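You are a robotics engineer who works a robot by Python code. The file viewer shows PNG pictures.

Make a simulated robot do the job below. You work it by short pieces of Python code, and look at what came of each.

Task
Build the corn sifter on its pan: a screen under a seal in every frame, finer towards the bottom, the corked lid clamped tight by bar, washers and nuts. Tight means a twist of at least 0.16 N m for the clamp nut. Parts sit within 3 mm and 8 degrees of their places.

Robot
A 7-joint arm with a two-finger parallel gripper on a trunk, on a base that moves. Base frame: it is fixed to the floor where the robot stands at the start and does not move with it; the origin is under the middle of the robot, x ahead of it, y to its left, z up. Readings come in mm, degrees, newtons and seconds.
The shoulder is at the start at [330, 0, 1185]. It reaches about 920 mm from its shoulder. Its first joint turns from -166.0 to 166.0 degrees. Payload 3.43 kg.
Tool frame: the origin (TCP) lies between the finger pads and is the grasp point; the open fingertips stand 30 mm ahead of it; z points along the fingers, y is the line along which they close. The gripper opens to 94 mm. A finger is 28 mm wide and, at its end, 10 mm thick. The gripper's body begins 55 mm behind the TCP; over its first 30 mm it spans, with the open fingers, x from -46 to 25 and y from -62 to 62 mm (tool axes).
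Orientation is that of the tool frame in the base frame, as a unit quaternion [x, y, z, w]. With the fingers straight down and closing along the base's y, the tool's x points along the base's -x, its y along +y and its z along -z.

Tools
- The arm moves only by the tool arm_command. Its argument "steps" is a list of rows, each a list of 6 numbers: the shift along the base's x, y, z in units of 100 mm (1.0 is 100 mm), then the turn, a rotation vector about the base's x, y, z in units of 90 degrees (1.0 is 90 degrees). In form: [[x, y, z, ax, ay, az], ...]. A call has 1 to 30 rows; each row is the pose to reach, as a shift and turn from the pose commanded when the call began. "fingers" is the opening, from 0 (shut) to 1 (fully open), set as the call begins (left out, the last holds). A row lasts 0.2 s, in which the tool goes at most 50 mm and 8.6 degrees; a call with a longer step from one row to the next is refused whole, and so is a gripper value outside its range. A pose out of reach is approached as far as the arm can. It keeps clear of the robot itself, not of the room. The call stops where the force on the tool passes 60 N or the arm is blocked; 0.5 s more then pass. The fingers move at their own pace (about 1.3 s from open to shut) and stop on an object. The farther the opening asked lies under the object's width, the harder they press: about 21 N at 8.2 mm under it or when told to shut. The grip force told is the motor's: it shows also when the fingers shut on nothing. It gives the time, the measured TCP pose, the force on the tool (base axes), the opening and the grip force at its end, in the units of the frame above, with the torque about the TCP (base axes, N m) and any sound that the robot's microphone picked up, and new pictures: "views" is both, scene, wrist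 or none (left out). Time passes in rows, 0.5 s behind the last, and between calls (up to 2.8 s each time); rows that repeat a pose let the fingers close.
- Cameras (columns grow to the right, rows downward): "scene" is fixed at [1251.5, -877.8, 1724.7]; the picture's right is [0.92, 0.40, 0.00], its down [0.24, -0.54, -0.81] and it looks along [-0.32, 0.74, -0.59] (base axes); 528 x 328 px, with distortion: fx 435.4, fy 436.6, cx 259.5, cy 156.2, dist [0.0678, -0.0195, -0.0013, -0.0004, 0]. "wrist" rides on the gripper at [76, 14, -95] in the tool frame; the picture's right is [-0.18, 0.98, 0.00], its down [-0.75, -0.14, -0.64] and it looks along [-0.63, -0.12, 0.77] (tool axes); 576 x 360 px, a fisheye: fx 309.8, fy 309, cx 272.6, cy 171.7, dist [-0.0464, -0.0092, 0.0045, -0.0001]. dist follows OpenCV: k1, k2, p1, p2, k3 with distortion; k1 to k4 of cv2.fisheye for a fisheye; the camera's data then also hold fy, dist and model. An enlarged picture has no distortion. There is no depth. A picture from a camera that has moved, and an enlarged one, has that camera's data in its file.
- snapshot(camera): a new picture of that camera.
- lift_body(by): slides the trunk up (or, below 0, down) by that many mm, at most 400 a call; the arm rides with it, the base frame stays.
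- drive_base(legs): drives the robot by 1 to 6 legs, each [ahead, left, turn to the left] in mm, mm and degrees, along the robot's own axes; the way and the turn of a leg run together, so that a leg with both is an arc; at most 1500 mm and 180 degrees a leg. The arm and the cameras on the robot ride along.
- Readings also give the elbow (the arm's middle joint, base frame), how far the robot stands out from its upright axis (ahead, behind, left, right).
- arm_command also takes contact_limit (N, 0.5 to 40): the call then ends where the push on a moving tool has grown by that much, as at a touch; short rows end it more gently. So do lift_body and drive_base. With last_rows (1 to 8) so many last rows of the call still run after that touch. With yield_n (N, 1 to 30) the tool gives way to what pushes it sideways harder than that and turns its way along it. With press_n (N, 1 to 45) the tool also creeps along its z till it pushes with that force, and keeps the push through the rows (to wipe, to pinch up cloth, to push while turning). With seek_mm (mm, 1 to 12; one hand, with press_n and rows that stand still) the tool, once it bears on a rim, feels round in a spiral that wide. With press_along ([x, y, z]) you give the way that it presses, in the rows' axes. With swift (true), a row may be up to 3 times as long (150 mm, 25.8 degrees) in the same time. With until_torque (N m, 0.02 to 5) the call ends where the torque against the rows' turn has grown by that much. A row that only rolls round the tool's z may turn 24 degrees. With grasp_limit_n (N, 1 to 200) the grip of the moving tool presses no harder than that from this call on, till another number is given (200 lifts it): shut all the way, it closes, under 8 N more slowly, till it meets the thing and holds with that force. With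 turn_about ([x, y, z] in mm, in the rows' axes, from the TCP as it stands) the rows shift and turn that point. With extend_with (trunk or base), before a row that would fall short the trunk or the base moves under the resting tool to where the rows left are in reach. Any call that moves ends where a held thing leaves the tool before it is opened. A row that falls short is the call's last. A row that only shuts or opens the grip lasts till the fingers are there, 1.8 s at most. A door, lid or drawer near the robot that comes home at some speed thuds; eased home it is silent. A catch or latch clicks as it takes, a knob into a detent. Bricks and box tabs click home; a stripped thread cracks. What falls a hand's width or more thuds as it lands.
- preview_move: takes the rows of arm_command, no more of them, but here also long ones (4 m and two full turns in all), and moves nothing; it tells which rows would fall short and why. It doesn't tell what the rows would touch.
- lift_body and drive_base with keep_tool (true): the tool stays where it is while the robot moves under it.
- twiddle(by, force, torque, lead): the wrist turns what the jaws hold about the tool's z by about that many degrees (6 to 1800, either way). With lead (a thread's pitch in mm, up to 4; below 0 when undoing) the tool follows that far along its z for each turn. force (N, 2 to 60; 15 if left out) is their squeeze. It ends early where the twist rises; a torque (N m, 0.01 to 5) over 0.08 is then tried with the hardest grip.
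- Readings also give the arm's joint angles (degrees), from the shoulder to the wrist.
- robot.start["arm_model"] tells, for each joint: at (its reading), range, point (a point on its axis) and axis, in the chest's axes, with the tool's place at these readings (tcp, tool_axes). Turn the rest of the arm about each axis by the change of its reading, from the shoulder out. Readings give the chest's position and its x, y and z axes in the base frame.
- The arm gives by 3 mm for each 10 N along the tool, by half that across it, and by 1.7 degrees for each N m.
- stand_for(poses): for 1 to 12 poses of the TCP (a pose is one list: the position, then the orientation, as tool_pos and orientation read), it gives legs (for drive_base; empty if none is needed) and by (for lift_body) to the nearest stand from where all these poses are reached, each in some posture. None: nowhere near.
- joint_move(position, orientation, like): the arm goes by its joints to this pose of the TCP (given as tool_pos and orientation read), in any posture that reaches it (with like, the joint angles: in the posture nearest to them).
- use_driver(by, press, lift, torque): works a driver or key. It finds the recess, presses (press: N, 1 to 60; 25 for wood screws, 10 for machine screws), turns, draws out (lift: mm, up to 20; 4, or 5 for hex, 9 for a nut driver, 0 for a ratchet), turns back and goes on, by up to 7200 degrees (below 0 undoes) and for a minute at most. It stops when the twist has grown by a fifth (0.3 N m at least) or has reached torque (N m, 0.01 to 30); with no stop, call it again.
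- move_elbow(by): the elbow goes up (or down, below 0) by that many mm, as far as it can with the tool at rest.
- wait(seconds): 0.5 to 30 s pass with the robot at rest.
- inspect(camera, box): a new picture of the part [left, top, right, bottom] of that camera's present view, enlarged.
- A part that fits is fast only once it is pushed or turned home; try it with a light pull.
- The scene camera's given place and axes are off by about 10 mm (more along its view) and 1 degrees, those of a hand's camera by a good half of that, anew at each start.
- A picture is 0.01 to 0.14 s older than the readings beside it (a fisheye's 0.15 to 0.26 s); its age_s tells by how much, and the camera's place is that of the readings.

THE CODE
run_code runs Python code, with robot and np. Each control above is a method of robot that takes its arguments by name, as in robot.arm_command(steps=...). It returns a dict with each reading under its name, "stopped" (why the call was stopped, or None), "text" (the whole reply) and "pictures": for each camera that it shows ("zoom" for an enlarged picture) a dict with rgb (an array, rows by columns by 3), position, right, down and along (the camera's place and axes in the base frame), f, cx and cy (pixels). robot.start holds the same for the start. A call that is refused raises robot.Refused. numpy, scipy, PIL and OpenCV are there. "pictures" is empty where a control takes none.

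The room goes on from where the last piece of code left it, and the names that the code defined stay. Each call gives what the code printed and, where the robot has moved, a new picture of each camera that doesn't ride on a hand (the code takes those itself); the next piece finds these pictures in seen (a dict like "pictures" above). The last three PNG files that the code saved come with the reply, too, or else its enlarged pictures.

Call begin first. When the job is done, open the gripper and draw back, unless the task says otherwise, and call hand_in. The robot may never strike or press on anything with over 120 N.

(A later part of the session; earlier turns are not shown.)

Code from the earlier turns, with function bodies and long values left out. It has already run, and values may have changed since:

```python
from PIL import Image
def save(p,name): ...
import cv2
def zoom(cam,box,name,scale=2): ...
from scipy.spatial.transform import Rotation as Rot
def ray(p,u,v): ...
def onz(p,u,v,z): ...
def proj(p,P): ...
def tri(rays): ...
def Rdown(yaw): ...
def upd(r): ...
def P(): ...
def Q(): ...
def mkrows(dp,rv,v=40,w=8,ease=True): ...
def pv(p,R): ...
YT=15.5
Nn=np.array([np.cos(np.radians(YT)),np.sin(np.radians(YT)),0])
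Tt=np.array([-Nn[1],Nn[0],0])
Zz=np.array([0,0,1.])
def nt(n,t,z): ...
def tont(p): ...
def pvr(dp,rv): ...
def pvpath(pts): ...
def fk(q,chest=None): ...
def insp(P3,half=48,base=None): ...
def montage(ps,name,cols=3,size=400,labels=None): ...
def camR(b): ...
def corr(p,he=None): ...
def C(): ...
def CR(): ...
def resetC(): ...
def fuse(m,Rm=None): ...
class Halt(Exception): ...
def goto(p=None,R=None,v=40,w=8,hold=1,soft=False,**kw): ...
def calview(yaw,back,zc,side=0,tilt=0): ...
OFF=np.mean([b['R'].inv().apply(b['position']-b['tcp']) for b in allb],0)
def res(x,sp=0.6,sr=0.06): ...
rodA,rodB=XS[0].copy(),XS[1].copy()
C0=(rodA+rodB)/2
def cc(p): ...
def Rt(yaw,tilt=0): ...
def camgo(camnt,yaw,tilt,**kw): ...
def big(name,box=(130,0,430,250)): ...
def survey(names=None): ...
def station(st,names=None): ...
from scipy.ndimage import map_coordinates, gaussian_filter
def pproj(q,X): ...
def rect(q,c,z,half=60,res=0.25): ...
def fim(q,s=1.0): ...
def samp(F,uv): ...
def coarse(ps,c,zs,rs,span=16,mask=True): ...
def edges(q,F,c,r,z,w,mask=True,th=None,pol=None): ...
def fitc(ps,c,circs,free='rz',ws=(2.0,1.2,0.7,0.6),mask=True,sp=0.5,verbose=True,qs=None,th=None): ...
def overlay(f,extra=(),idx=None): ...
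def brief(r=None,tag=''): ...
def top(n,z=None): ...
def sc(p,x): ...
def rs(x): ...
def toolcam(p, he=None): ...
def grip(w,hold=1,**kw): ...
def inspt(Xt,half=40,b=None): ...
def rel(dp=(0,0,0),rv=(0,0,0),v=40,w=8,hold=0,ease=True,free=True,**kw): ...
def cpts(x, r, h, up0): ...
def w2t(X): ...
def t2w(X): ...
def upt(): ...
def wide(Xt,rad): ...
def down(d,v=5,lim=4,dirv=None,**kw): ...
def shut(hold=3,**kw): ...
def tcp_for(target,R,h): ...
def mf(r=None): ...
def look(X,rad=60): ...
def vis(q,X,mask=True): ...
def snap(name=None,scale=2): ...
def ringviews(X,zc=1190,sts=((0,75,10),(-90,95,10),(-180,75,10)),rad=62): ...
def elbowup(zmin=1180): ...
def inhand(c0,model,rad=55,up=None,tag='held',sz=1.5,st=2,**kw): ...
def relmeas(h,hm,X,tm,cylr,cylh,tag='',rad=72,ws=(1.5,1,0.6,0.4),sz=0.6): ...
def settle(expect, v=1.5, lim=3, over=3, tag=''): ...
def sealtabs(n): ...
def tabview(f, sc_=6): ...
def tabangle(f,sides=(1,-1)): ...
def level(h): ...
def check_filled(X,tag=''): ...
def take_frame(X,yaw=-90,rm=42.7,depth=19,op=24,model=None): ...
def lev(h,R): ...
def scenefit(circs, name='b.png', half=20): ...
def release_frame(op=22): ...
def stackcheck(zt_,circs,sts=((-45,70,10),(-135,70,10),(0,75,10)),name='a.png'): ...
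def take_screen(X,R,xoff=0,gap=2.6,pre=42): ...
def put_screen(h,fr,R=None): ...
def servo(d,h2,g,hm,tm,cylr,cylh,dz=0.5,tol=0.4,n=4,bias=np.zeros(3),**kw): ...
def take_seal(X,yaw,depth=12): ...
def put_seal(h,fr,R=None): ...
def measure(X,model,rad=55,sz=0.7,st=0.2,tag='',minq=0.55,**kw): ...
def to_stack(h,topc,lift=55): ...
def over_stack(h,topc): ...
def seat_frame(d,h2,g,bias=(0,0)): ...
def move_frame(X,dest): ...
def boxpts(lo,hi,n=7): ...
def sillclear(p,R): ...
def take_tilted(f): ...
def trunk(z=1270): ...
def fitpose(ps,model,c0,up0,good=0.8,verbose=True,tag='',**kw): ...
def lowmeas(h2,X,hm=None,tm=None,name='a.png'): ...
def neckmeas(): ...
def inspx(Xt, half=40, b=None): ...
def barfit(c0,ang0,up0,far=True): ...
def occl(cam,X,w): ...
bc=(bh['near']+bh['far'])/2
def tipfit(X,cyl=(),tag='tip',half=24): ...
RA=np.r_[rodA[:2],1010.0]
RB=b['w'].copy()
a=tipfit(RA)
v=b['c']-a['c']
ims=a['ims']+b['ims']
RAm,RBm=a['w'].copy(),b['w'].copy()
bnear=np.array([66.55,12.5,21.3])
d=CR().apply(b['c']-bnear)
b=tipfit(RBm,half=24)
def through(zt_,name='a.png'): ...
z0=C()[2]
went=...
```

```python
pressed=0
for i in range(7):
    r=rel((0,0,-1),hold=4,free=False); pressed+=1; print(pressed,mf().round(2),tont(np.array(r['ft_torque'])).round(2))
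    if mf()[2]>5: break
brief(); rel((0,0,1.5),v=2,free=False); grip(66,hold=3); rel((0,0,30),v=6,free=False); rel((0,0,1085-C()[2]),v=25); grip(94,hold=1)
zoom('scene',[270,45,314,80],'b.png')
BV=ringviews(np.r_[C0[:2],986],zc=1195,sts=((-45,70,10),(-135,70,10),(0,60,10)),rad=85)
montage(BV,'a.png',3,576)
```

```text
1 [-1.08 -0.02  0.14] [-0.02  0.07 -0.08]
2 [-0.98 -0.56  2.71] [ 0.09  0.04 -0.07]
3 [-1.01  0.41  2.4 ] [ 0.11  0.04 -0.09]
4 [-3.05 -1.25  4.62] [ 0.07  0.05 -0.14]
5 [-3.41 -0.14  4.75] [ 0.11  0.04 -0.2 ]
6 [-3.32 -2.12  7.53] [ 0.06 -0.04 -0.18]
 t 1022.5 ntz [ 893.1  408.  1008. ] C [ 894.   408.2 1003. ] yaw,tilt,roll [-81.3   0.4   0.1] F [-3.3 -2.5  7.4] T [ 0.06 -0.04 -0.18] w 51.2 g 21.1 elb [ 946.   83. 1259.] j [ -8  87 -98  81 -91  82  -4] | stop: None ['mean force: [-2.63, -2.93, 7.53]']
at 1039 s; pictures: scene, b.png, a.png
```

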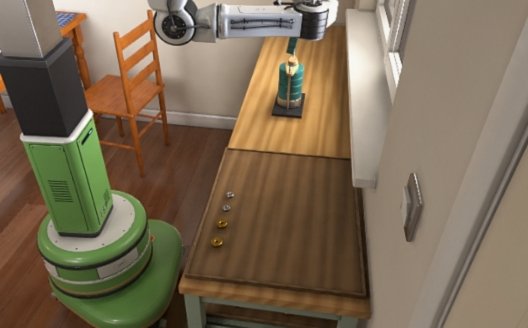

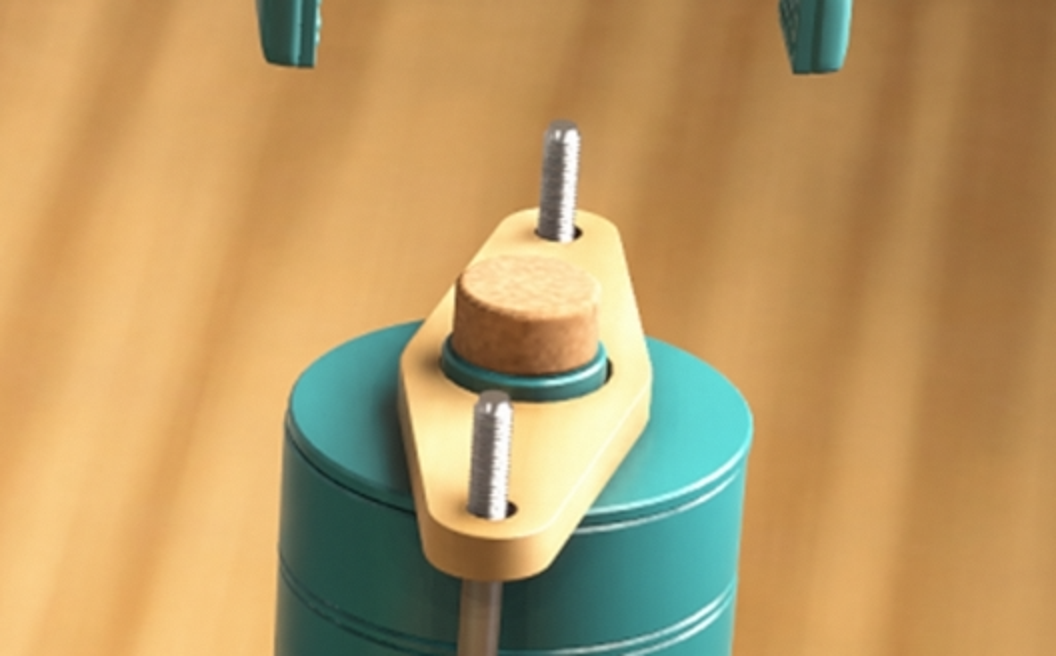

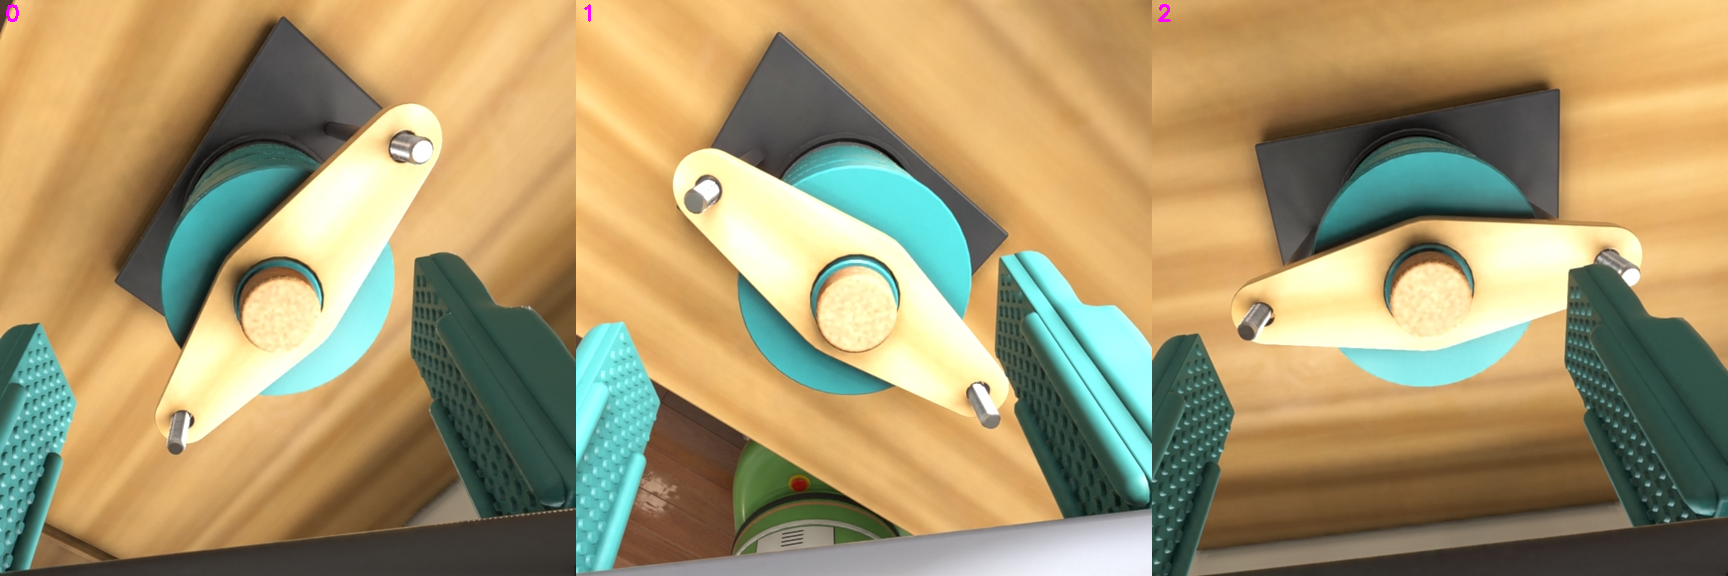

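```python
def sideview(zc=978,yaw=0,dist=250):
    R=Rt(yaw,-50); f_=Rot.from_euler('z',YT+yaw,degrees=True).apply([1,0,0])
    return np.r_[C0[:2],zc]-f_*dist-R.apply(OFF),R
p1,R1=sideview(); print(tont(p1))
t=pvpath([(nt(770,400,1085),Rt(0)),(np.r_[p1[:2],1060],R1),(p1,R1)]); print(t); assert 'every row' in t
goto(nt(770,400,1085),Rt(0),v=25); goto(np.r_[p1[:2],1060],R1,v=25); goto(p1,R1,v=20,hold=2); brief()
b=snap(); p=insp(np.r_[C0[:2],965],105,b); p2=insp(np.r_[C0[:2],895],90,b)
Image.fromarray(p['rgb'][::-1,::-1]).resize((1152,1152),Image.BICUBIC).save('a.png'); Image.fromarray(p2['rgb'][::-1,::-1]).resize((1152,1152),Image.BICUBIC).save('b.png')
```

```text
[765.33699467 392.46402318 975.34954208]
every row is in reach
 t 1044.6 ntz [764.5 391.4 975. ] C [765.2 392.3 975.3] yaw,tilt,roll [ -0.1 -50.    0.1] F [ 0.3  1.1 -0.1] T [0.04 0.02 0.02] w 94.0 g 0.1 elb [ 850.  233. 1269.] j [ -37   89 -114  101 -124  108  -35] | stop: None ['mean force: [0.35, 0.08, -0.44]']
at 1045 s; pictures: scene, a.png, b.png
```

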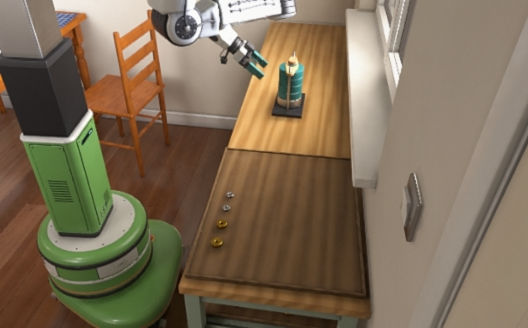

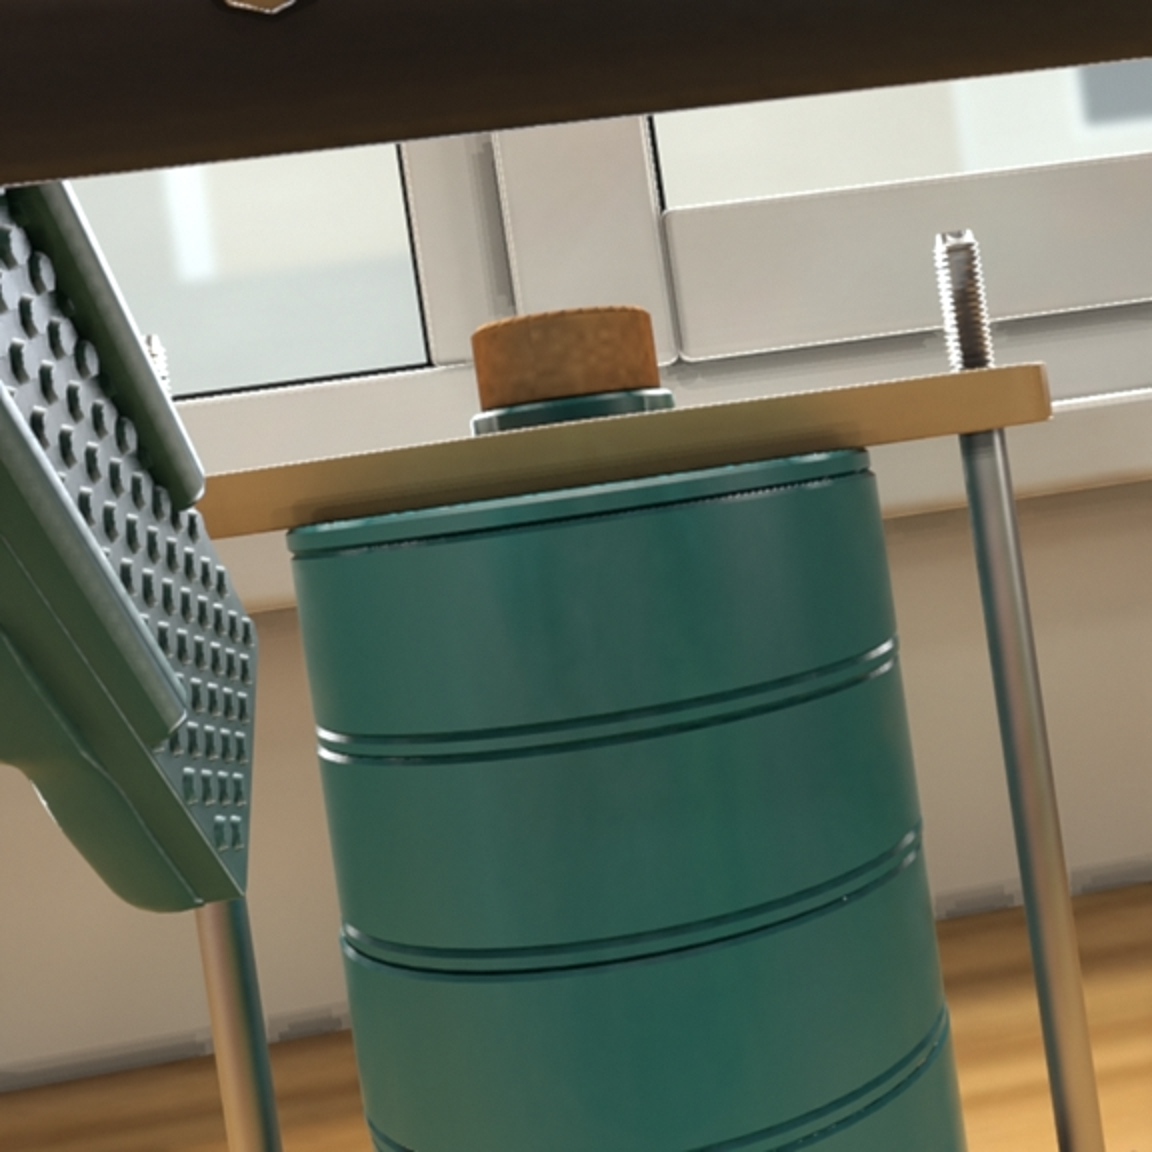

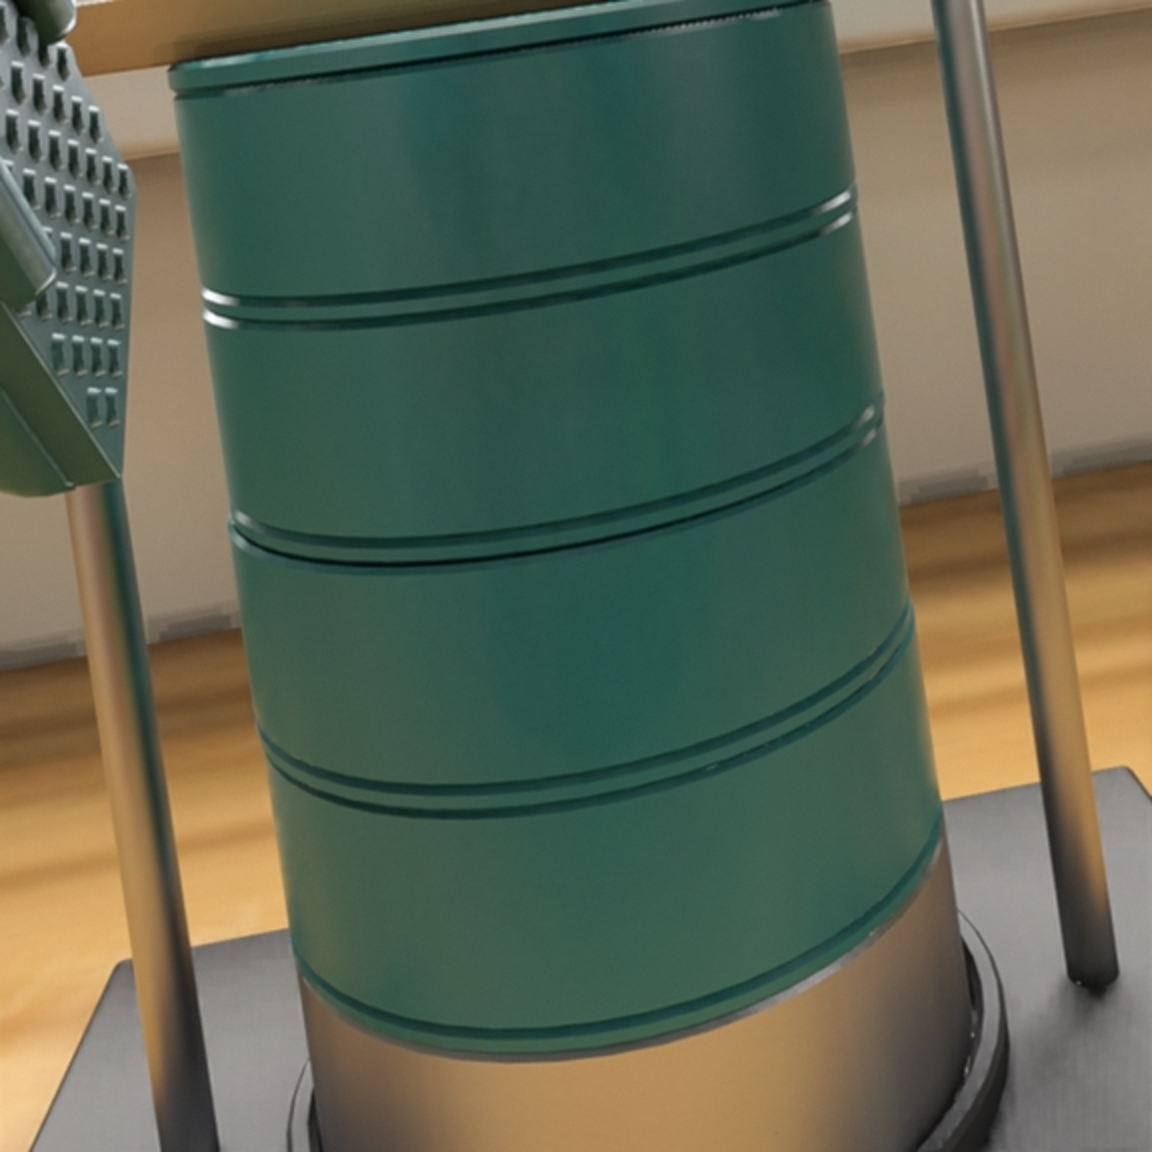

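```python
p=insp(np.r_[rodA[:2],998],26,b); q=cc(p)
zz=np.arange(986,1012,0.02); tt=np.arange(-7,7,0.02); X=np.r_[rodA[:2],0]+zz[::-1,None,None]*Zz-tt[None,:,None]*Tt
uv=pproj(q,X).astype(np.float32); im=cv2.remap(q['rgb'],uv[...,0],uv[...,1],cv2.INTER_CUBIC); Image.fromarray(im).save('a.png')
pr=im[300:1150,200:500].astype(float).mean((1,2)); pr-=gaussian_filter(pr,60); sp_=np.abs(np.fft.rfft(pr*np.hanning(len(pr)),16384)); fr_=np.fft.rfftfreq(16384,0.02); k=(fr_>0.4)&(fr_<1.6); print('pitch',1/fr_[k][sp_[k].argmax()])
goto(np.r_[p1[:2],1060],R1,v=25); goto(nt(770,400,1085),Rt(0),v=25); goto(nt(880,150,1085),Rt(-60),fingers=40/94); goto(nt(860,-150,960),Rt(-90)); 
w=top('w1'); w[2]=818; Rg=Rt(-90); t=pvpath([(np.r_[w[:2],920],Rg),(np.r_[w[:2],843],Rg)]); print(t)
goto(np.r_[w[:2],920],Rg,v=25); goto(np.r_[w[:2],868],Rg,v=15,hold=2); brief()
p=wide(w2t(w),20); f=fitpose(p,[(11,0,'all')],w2t(w),upt(),sz=0.5,st=0.1); 
im=f['ims'][0].copy(); q=toolcam(p)
for r_,h_ in [(11,-2),(4.5,-0.5),(5.5,0.7)]:
    for u,v in pproj(q,cpts(np.r_[f['c'],0,0],r_,h_,f['up'])[0][::4]): cv2.circle(im,(int(u),int(v)),1,(255,255,0),-1)
montage([im],'b.png',1,900); zoom('scene',[210,198,244,219],'c.png')
```

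```text
pitch 1.3003174603174603
every row is in reach
 t 1056.1 ntz [ 758.7 -251.4  867.3] C [ 758.7 -250.7  867.9] yaw,tilt,roll [-89.8  -0.1  -0.2] F [-0.8  0.   1. ] T [-0.04 -0.01  0.01] w 40.0 g 0.0 elb [ 533. -400. 1263.] j [ 108   91 -130  124 -114   57  -63] | stop: None ['mean force: [0.03, -0.19, -0.21]']
 c [ 0.05  0.95 49.87] moved [-0.14  0.99  0.01] dtilt 0.01 q 0.96 tries 0
at 1056 s; pictures: scene, a.png, b.png, c.png
```

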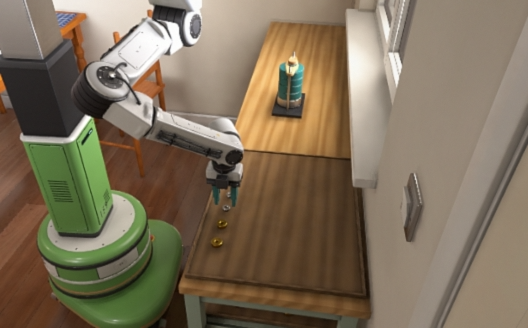

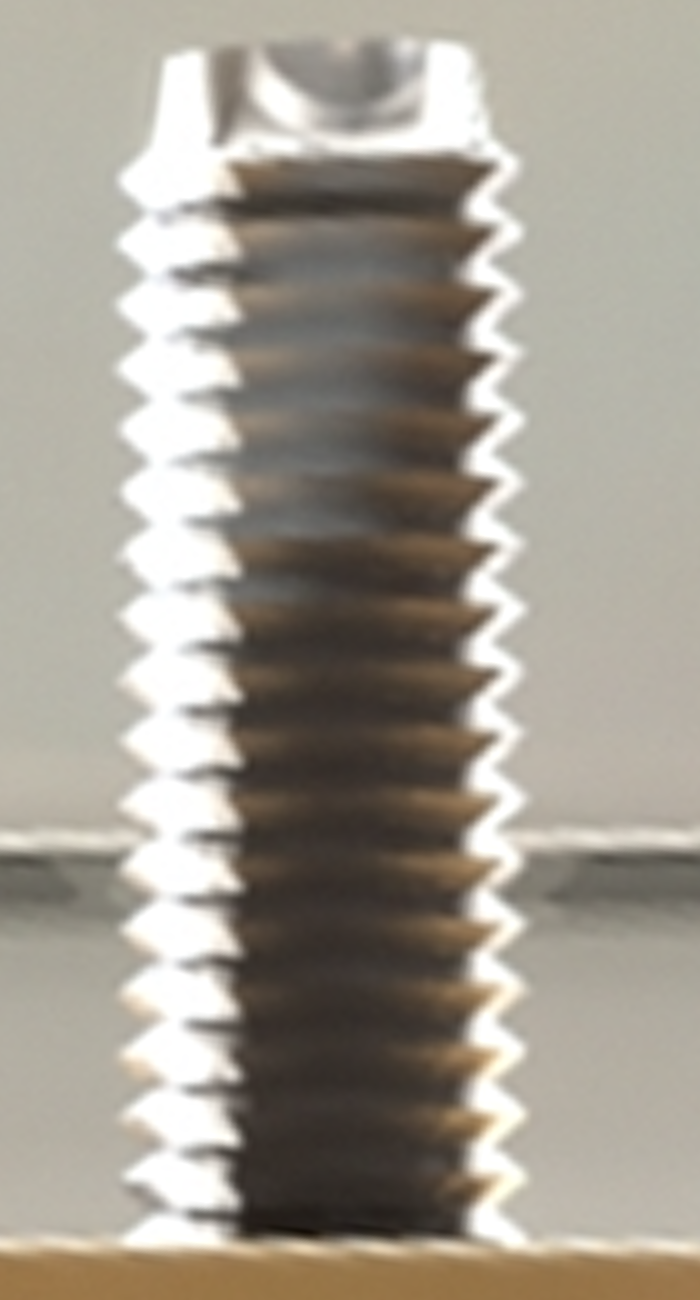

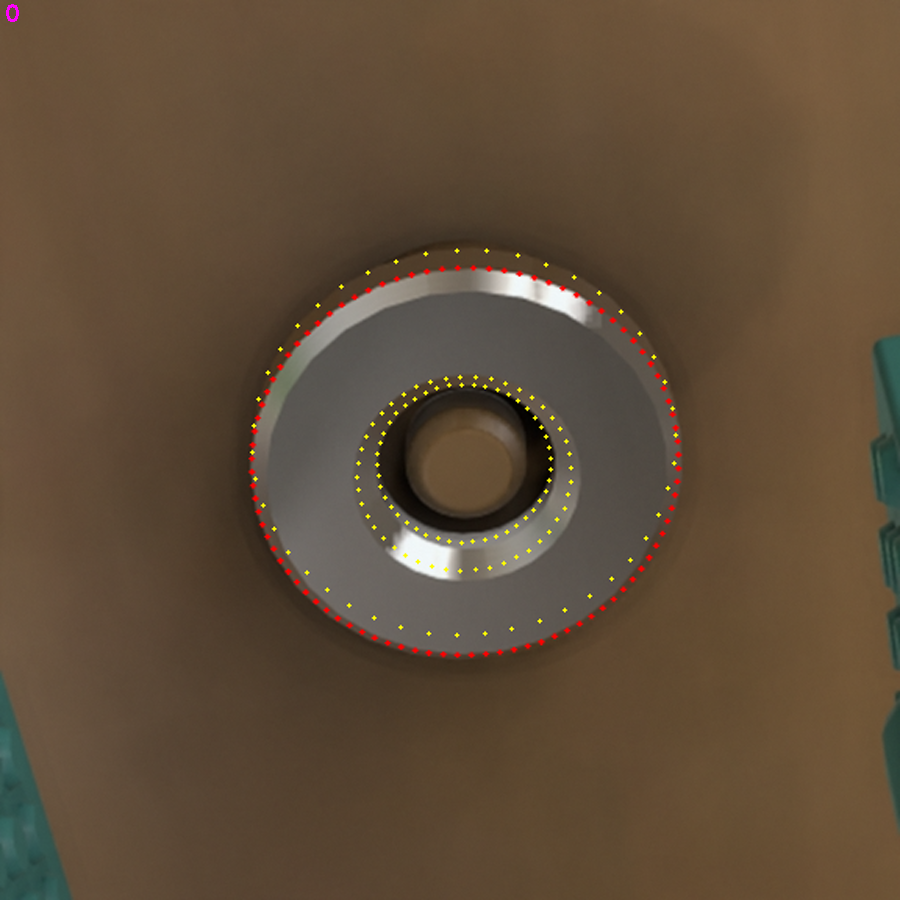

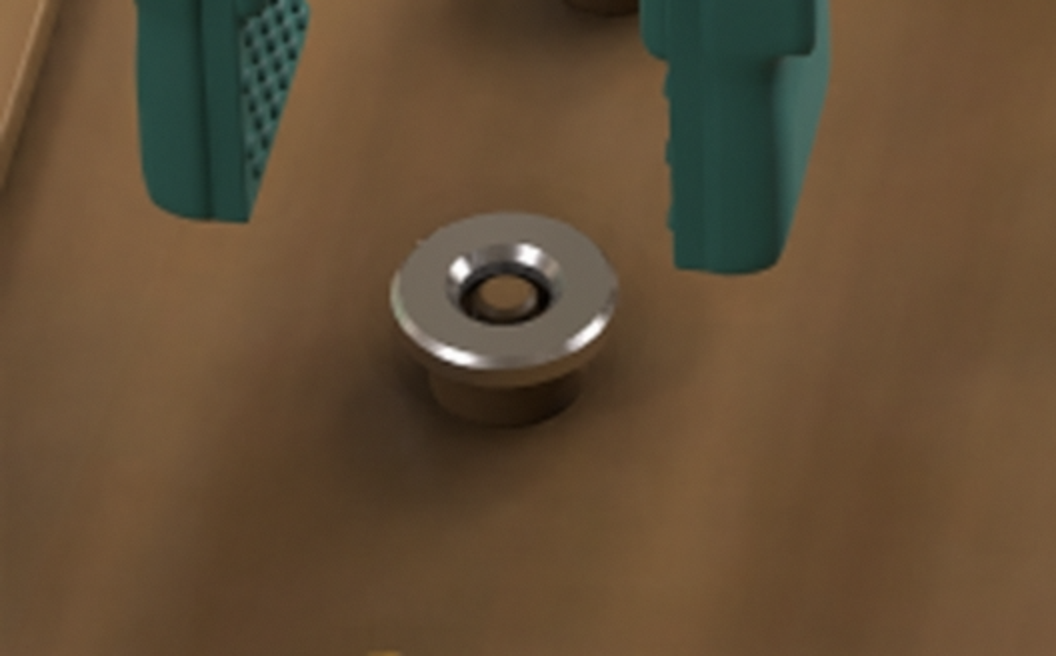

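```python
M_W=[(11,0,'all'),(10.15,0.85,'all'),(5.75,0.85,'all')]
def grab_small(X,model,zt_,op,rad=20,lim=3):
    f=measure(X,model,rad=rad,tag='part',sz=0.5,minq=0.4); d=CR().apply(f['c']-[0,0,zt_])
    rel([d[0],d[1],d[2]+9],v=6,free=False,hold=1)
    f=measure(f['w'],model,rad=rad,tag='part',sz=0.5,minq=0.4); d=CR().apply(f['c']-[0,0,zt_])
    rel([0.7*d[0],0.7*d[1],-1],free=False); r=down(-d[2]-1,v=2,lim=lim); assert not r['stopped']
    for i in range(3):
        a=inhand([0,0,zt_],model,rad=rad,st=0.1,sz=0.7,ws=(2,1,0.6,0.4)); d=CR().apply(a['c']-[0,0,zt_])
        if np.linalg.norm(d)<0.6 or i==2: break
        rel(0.65*d,free=False,hold=2)
    shut(); brief(); rel((0,0,10),v=2,free=False); rel((0,0,45),v=15,hold=2)
    h=inhand(a['c']*[1,0,1],model,rad=rad,st=2,sz=0.5,ws=(2,1,0.6,0.4)); montage(a['ims']+h['ims'],'a.png',2,576); return h
h=grab_small(w,M_W,25.4,40); brief(); zoom('scene',[205,168,245,200],'c.png')
```

```text
part c [ 0.59  1.08 49.07] moved [ 0.4   1.12 -0.79] dtilt 0.05 q 0.91 tries 0
part c [ 0.24 -0.54 34.49] moved [ 0.24 -0.53  0.09] dtilt 0.03 q 0.87 tries 0
held c [ 0.21 -0.44 26.25] moved [ 0.21 -0.44  0.85] dtilt 0.02 q 0.89 tries 0
held c [-0.13 -0.56 25.07] moved [-0.13 -0.56 -0.33] dtilt 0.01 q 0.89 tries 0
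held c [ 0.06  0.34 24.8 ] moved [ 0.06  0.34 -0.6 ] dtilt 0.01 q 0.9 tries 0
 t 1063.2 ntz [ 759.4 -250.1  844.4] C [ 758.8 -249.9  843.8] yaw,tilt,roll [-89.8  -0.2  -0.1] F [-0.5  0.   0.1] T [-0.01 -0.03  0.03] w 20.4 g 20.8 elb [ 534. -403. 1243.] j [ 107   88 -132  122 -117   57  -63] | stop: None ['mean force: [-0.14, 0.1, 0.11]']
held c [-0.16  0.11 24.59] moved [-0.21  0.11 -0.22] dtilt 0.4 q 0.88 tries 0
 t 1066.1 ntz [ 759.1 -249.9  899.4] C [ 758.8 -249.9  898.9] yaw,tilt,roll [-89.8  -0.2  -0.1] F [-0.1  0.1 -0.1] T [0.   0.   0.01] w 20.4 g 21.4 elb [ 532. -400. 1290.] j [ 109   95 -127  128 -111   58  -62] | stop: None ['mean force: [-0.06, 0.21, -0.13]']
at 1066 s; pictures: scene, a.png, c.png
```

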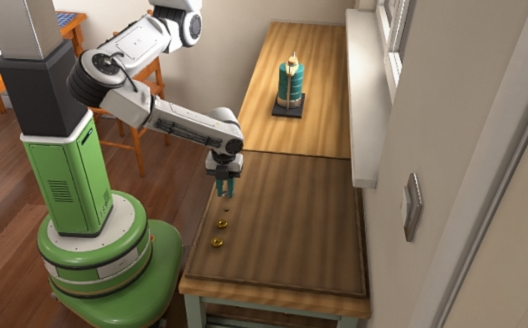

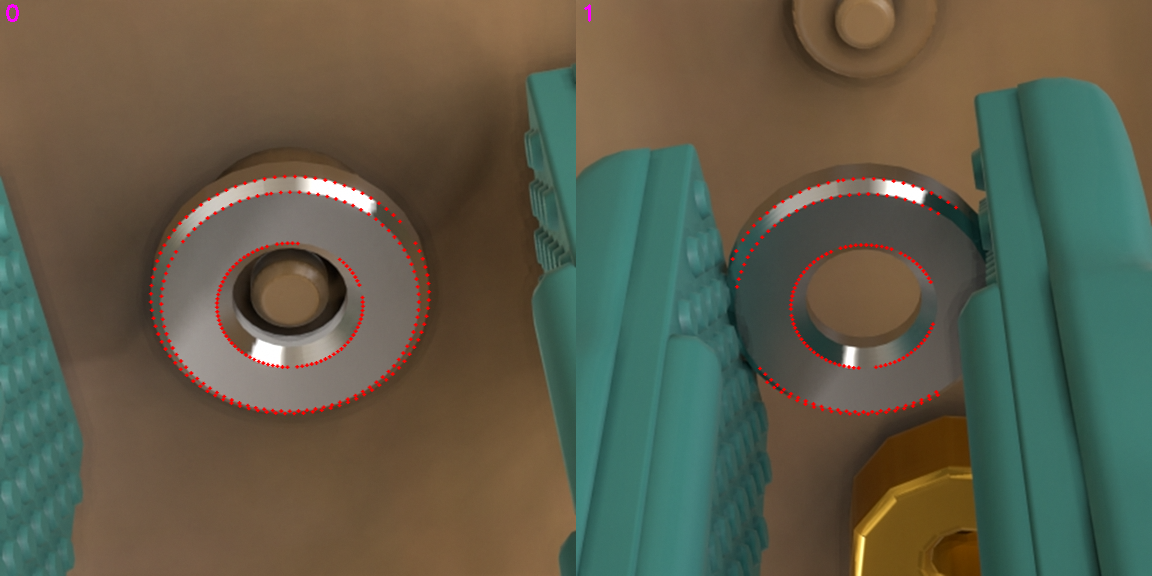

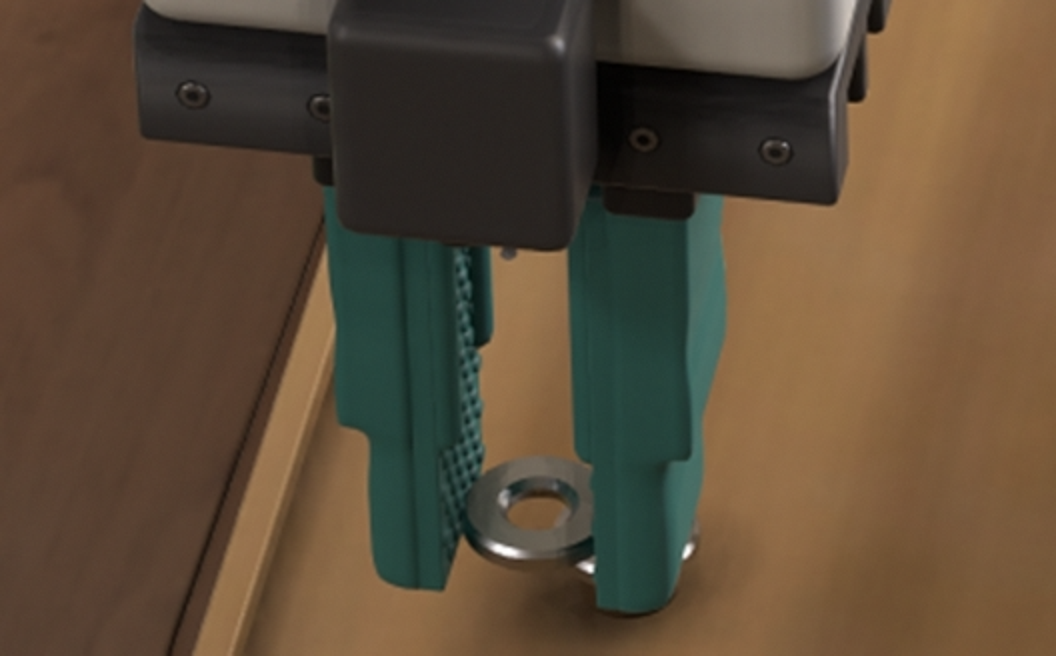

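```python
RA=np.r_[rodA[:2],1011.0]+nt(0,0.5,0); RB=np.r_[rodB[:2],1011.0]
def to_rod(h,RX,gap,yaw=-90):
    R=Rt(yaw); c=tont(C()); goto(nt(max(c[0],850),c[1],max(c[2],950)),v=25); goto(nt(870,120,1095),R,v=35)
    goto(tcp_for(RX+[0,0,gap+25],R,h['c']),R,v=25); elbowup(1280); goto(tcp_for(RX+[0,0,gap],R,h['c']),R,v=8,hold=2); brief()
def tipmeas(h,RX,cylr,cylh):
    rel(hold=2); f=tipfit(RX,cyl=[(h['c'],h['up'],cylr)+cylh],half=30); d=CR().apply(f['c']-h['c']); print('tip-held',tont(d).round(2)); return d,f
to_rod(h,RA,32)
d,f=tipmeas(h,RA,11,(-3,1)); ims=f['ims']
for i in range(3):
    rel([0.75*d[0],0.75*d[1],-1.5],free=False); d,f=tipmeas(h,f['w'],11,(-3,1))
    if np.hypot(*d[:2])<0.35: break
montage(ims+f['ims'],'a.png',2,576)
```

```text
t 1074.8 ntz [ 891.9  338.7 1068.6] C [ 891.7  338.9 1067.8] yaw,tilt,roll [-89.8   0.2   0.1] F [0.2 0.5 0.2] T [0.   0.04 0.02] w 20.4 g 20.7 elb [ 960.   16. 1325.] j [  2  97 -99  96 -84  80   7] | stop: None ['mean force: [-0.31, 0.14, -0.24]']
tip c [ 0.37 -0.27 56.78] moved [ 0.48 -0.34 -0.02] dtilt 0.0 q 0.84 tries 0
tip-held [ -0.4    0.54 -32.19]
tip c [ 0.31 -0.49 55.26] moved [ 0.35 -0.51 -0.02] dtilt 0.0 q 0.83 tries 0
tip-held [ -0.61   0.49 -30.68]
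tip c [ 0.44  0.27 53.75] moved [ 0.49  0.3  -0.02] dtilt 0.0 q 0.79 tries 0
tip-held [  0.15   0.61 -29.16]
tip c [-0.42  0.1  52.23] moved [-0.41 -0.07 -0.02] dtilt 0.0 q 0.81 tries 0
tip-held [ -0.03  -0.25 -27.64]
at 1079 s; pictures: scene, a.png
```

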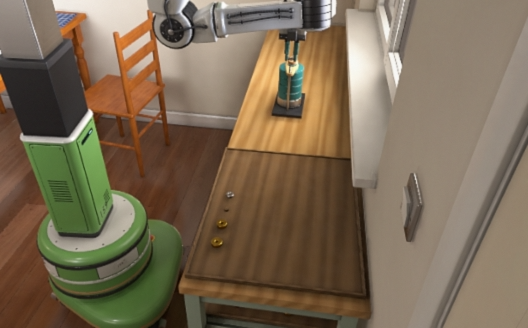

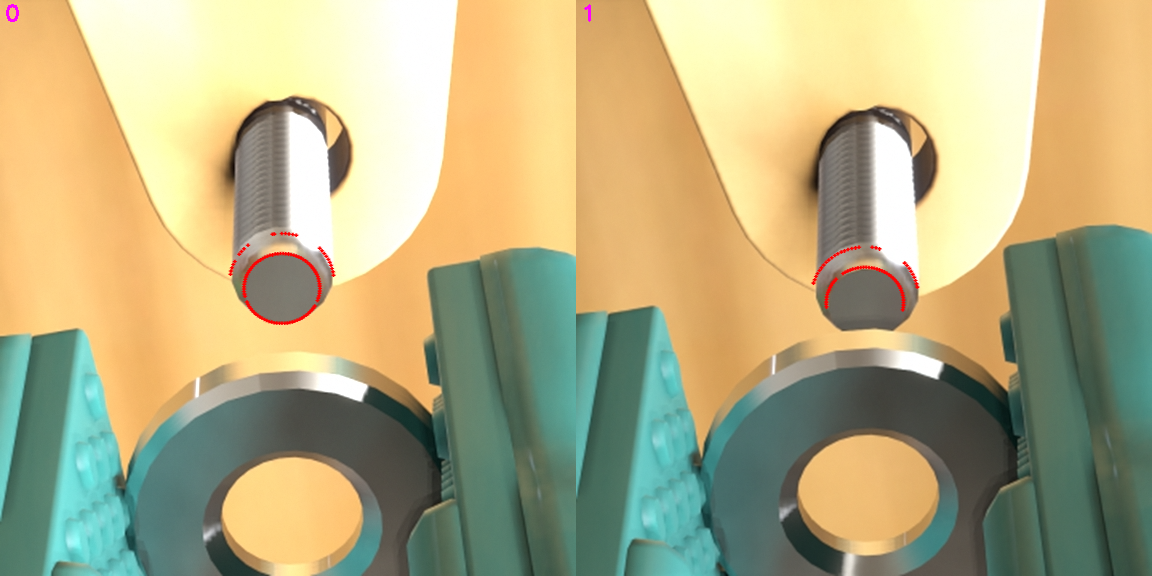

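```python
def drop_washer(h,d):
    rel([0.5*d[0],0.5*d[1],d[2]+3.2+2.5],v=4,free=False,hold=2)
    p=inspt(h['c'],32); im=p['rgb'].copy(); q=toolcam(p)
    for u,v in pproj(q,cpts(np.r_[h['c']+[0,0,5.7],0,0],2.9,0,h['up'])[0][::4]): cv2.circle(im,(int(u),int(v)),1,(255,0,0),-1)
    ex=C()[2]-1016.3; went=settle(ex,v=1.0,lim=3,over=2.5); print(mf(rel(hold=4)).round(2))
    h2=inhand(h['c'],M_W,rad=20,st=3,sz=1,ws=(2,1,0.6,0.4)); montage([im]+h2['ims'],'a.png',2,576)
    if abs(went-ex)>2.5: raise Halt('washer stopped early')
    grip(32,hold=3); rel((0,0,30),v=6,free=False); rel((0,0,30),v=15)
drop_washer(h,d); zoom('scene',[275,52,307,74],'b.png'); brief()
```

```text
went 5.0 of 25.1 stopped F [ 0.2 -0.7  0.3] T [0. 0. 0.]
[ 0.12 -0.13 -0.22]
held c [ 0.11  0.18 24.05] moved [ 0.26  0.07 -0.54] dtilt 0.27 q 0.86 tries 0
Traceback (most recent call last):
  File "code101", line 10, in <module>
    drop_washer(h,d); zoom('scene',[275,52,307,74],'b.png'); brief()
    ~~~~~~~~~~~^^^^^
  File "code101", line 8, in drop_washer
    if abs(went-ex)>2.5: raise Halt('washer stopped early')
                         ^^^^^^^^^^^^^^^^^^^^^^^^^^^^^^^^^^
Halt: washer stopped early
at 1084 s; pictures: scene, a.png
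```

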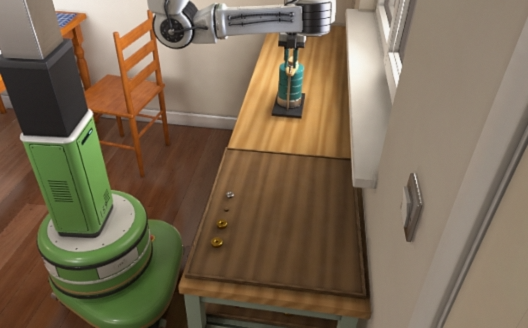

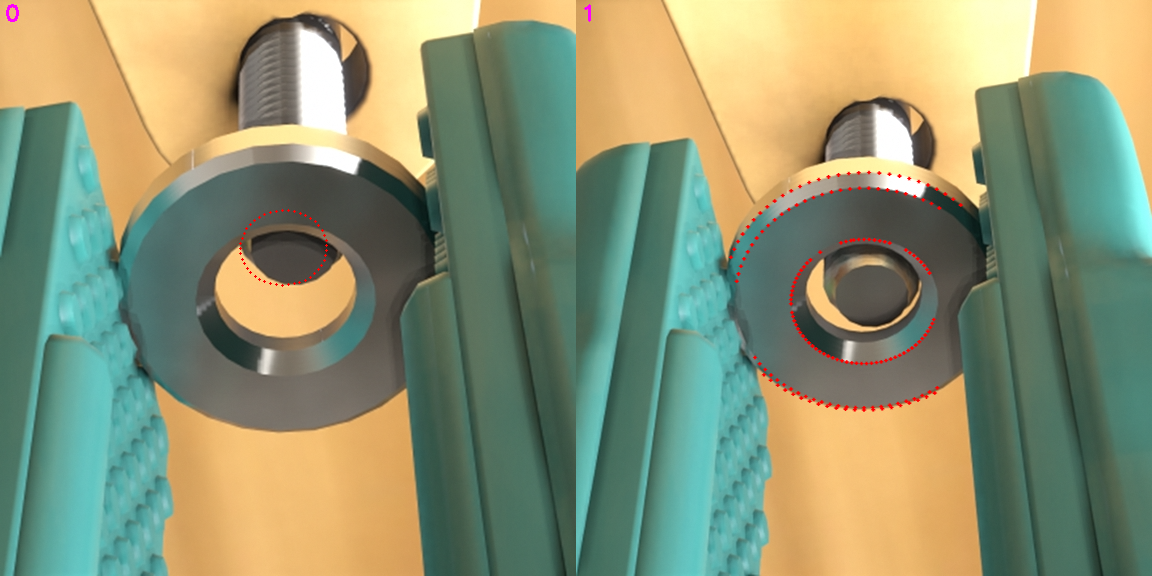

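```python
print(tont(P()), tont(C()))
```

```text
[ 891.25546972  340.29885057 1036.5       ] [ 891.0323131   340.02458667 1036.4       ]
at 1084 s; pictures: none, as the robot has not moved
```

```python
rel([0.6*Nn[0],0.6*Nn[1],0],free=False,hold=2)
print(mf(rel(hold=4)).round(2))
h2=inhand(h['c'],M_W,rad=20,st=3,sz=1,ws=(2,1,0.6,0.4))
p=inspt(h['c'],32)
montage([p['rgb']]+h2['ims'],'a.png',2,576)
```

```text
[-0.35 -0.26  0.41]
held c [ 0.1   0.19 24.05] moved [ 0.26  0.07 -0.54] dtilt 0.31 q 0.86 tries 0
at 1086 s; pictures: scene, a.png
```

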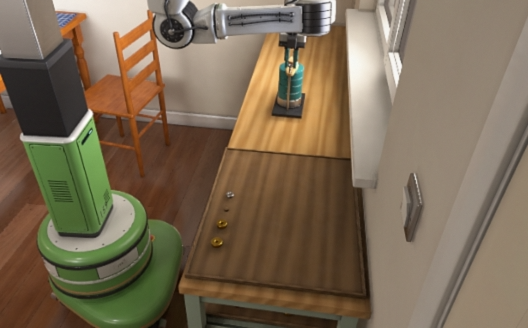

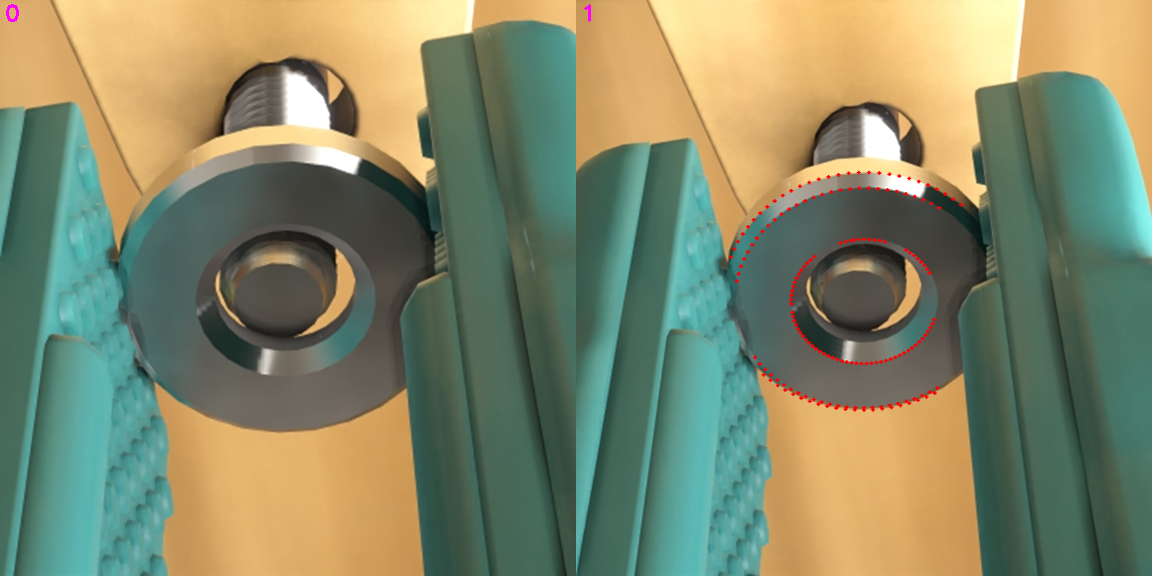

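```python
ex=C()[2]-1016.3; went=settle(ex,v=1.5,lim=3,over=2.5); print(mf(rel(hold=4)).round(2))
h2=inhand(h['c'],M_W,rad=20,st=3,sz=1,ws=(2,1,0.6,0.4))
p=inspt(h['c'],40)
montage([p['rgb']]+h2['ims'],'a.png',2,576); print(tont(C()))
```

```text
went -0.9 of 20.1 stopped F [-0.4 -0.6  0. ] T [-0.05 -0.02  0.  ]
[ 0.12 -0.01 -0.03]
held c [ 0.09  0.19 24.06] moved [ 0.25  0.07 -0.53] dtilt 0.28 q 0.86 tries 0
[ 891.6323131   340.02458667 1037.3       ]
at 1088 s; pictures: scene, a.png
```

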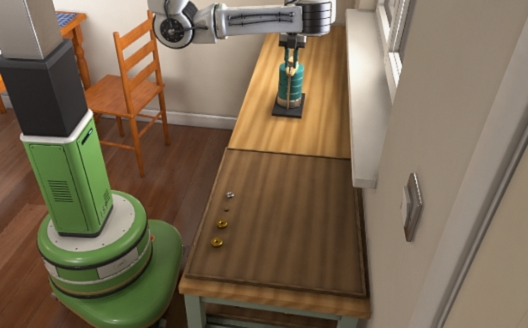

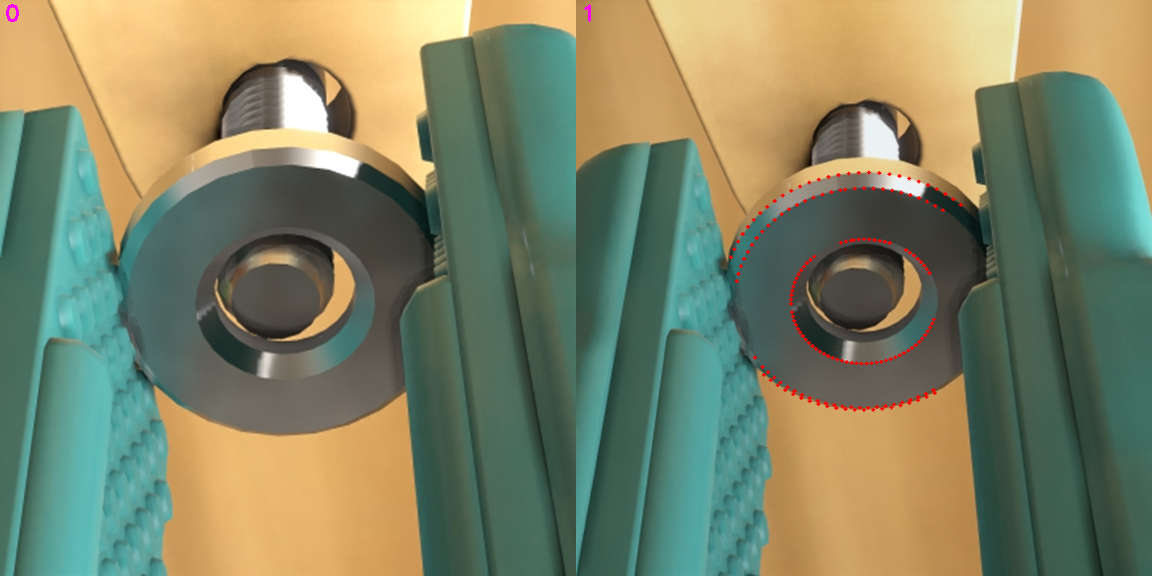

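```python
for i in range(5):
    r=rel((0,0,-0.5),free=False,hold=5)
    F=mf(r); print(round(C()[2],2), tont(P()).round(1), F.round(2), tont(np.array(r['ft_torque'])).round(3))
    if np.linalg.norm(F)>5: break
print(r['text'])
h2=inhand(h['c'],M_W,rad=20,st=3,sz=1,ws=(2,1,0.6,0.4))
p=inspt(h['c'],40)
montage([p['rgb']]+h2['ims'],'a.png',2,576)
```

```text
1036.8 [ 891.   340.6 1036.8] [-0.23 -0.34  0.48] [-0.019  0.005  0.02 ]
1036.3 [ 891.   340.6 1036.8] [-0.78 -0.65  0.44] [ 0.019 -0.005 -0.02 ]
1035.8 [ 891.1  340.4 1036.5] [-0.48 -1.14  2.92] [-0.067  0.019  0.02 ]
1035.3 [ 892.2  340.3 1035.9] [-0.71 -1.01  3.2 ] [-0.051  0.004  0.01 ]
1034.8 [ 892.1  340.2 1035.8] [-0.94 -1.61  2.85] [-0.047  0.055  0.01 ]
time: 1094.5
tool_pos: [768.8, 566.2, 1035.8]
orientation: [0.604, 0.797, -0.001, -0.002]
force: [0.2, -1.3, 2.9]
mean force: [-0.48, -1.8, 2.85]
ft_torque: [-0.06, 0.04, 0.01]
grip_width: 20.4
grip_force: 21.3
joint angles: [1.3, 94.5, -101.3, 95.0, -86.2, 78.3, 7.1]
elbow: [918.8, 278.9, 1303.6]
joints allow a turn about the tool's z of: [160.0, -180.0]
trunk travel left (down, up): [-478.0, 132.0]
robot x, y, heading: [269.7, 13.9, 19.9]
stands out: [788.0, 450.0, 453.0, 335.0]
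chest position: [579.5, 125.6, 1283.4]
chest axes: [[0.9403, 0.3404, -0.0001], [-0.3404, 0.9403, 0.0], [0.0001, 0.0001, 1.0]]
stops so far: 2
held c [ 0.09  0.18 24.07] moved [ 0.24  0.07 -0.52] dtilt 0.3 q 0.87 tries 0
at 1095 s; pictures: scene, a.png
```

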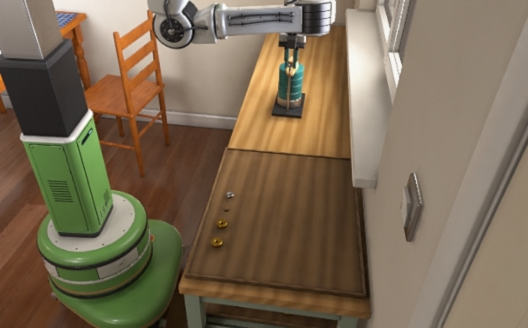

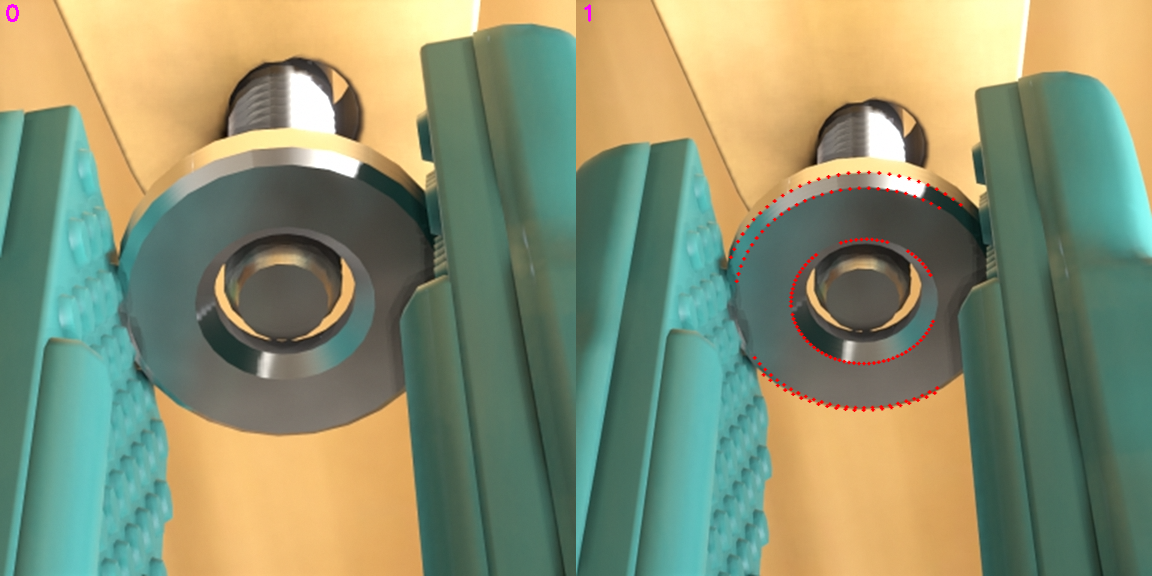

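```python
r=rel(-1.3*Tt-0.3*Nn,free=False,hold=5); print(round(C()[2],2), tont(P()).round(1), mf(r).round(2))
for i in range(4):
    r=rel((0,0,-0.7),free=False,hold=5)
    F=mf(r); print(round(C()[2],2), tont(P()).round(1), F.round(2), tont(np.array(r['ft_torque'])).round(3))
    if np.linalg.norm(F)>4: break
h2=inhand(h['c'],M_W,rad=20,st=3,sz=1,ws=(2,1,0.6,0.4))
p=inspt(h['c'],40)
montage([p['rgb']]+h2['ims'],'a.png',2,576)
```

```text
1034.8 [ 891.3  340.1 1033.9] [ 0.39 -1.02  0.51]
1034.1 [ 890.1  340.  1033.3] [ 0.19 -0.46  0.08] [-0.019  0.005 -0.03 ]
1033.4 [ 890.4  340.1 1032.9] [ 0.09 -0.47 -0.11] [-0.011  0.034  0.01 ]
1032.7 [ 891.9  338.8 1031.7] [-0.1  -0.03 -0.29] [ 0.014 -0.025  0.02 ]
1032.0 [ 892.   338.6 1032.2] [ 0.07 -0.06  0.22] [ 0.    0.   -0.03]
held c [ 0.03  0.17 24.17] moved [ 0.18  0.05 -0.42] dtilt 0.24 q 0.83 tries 0
at 1101 s; pictures: scene, a.png
```

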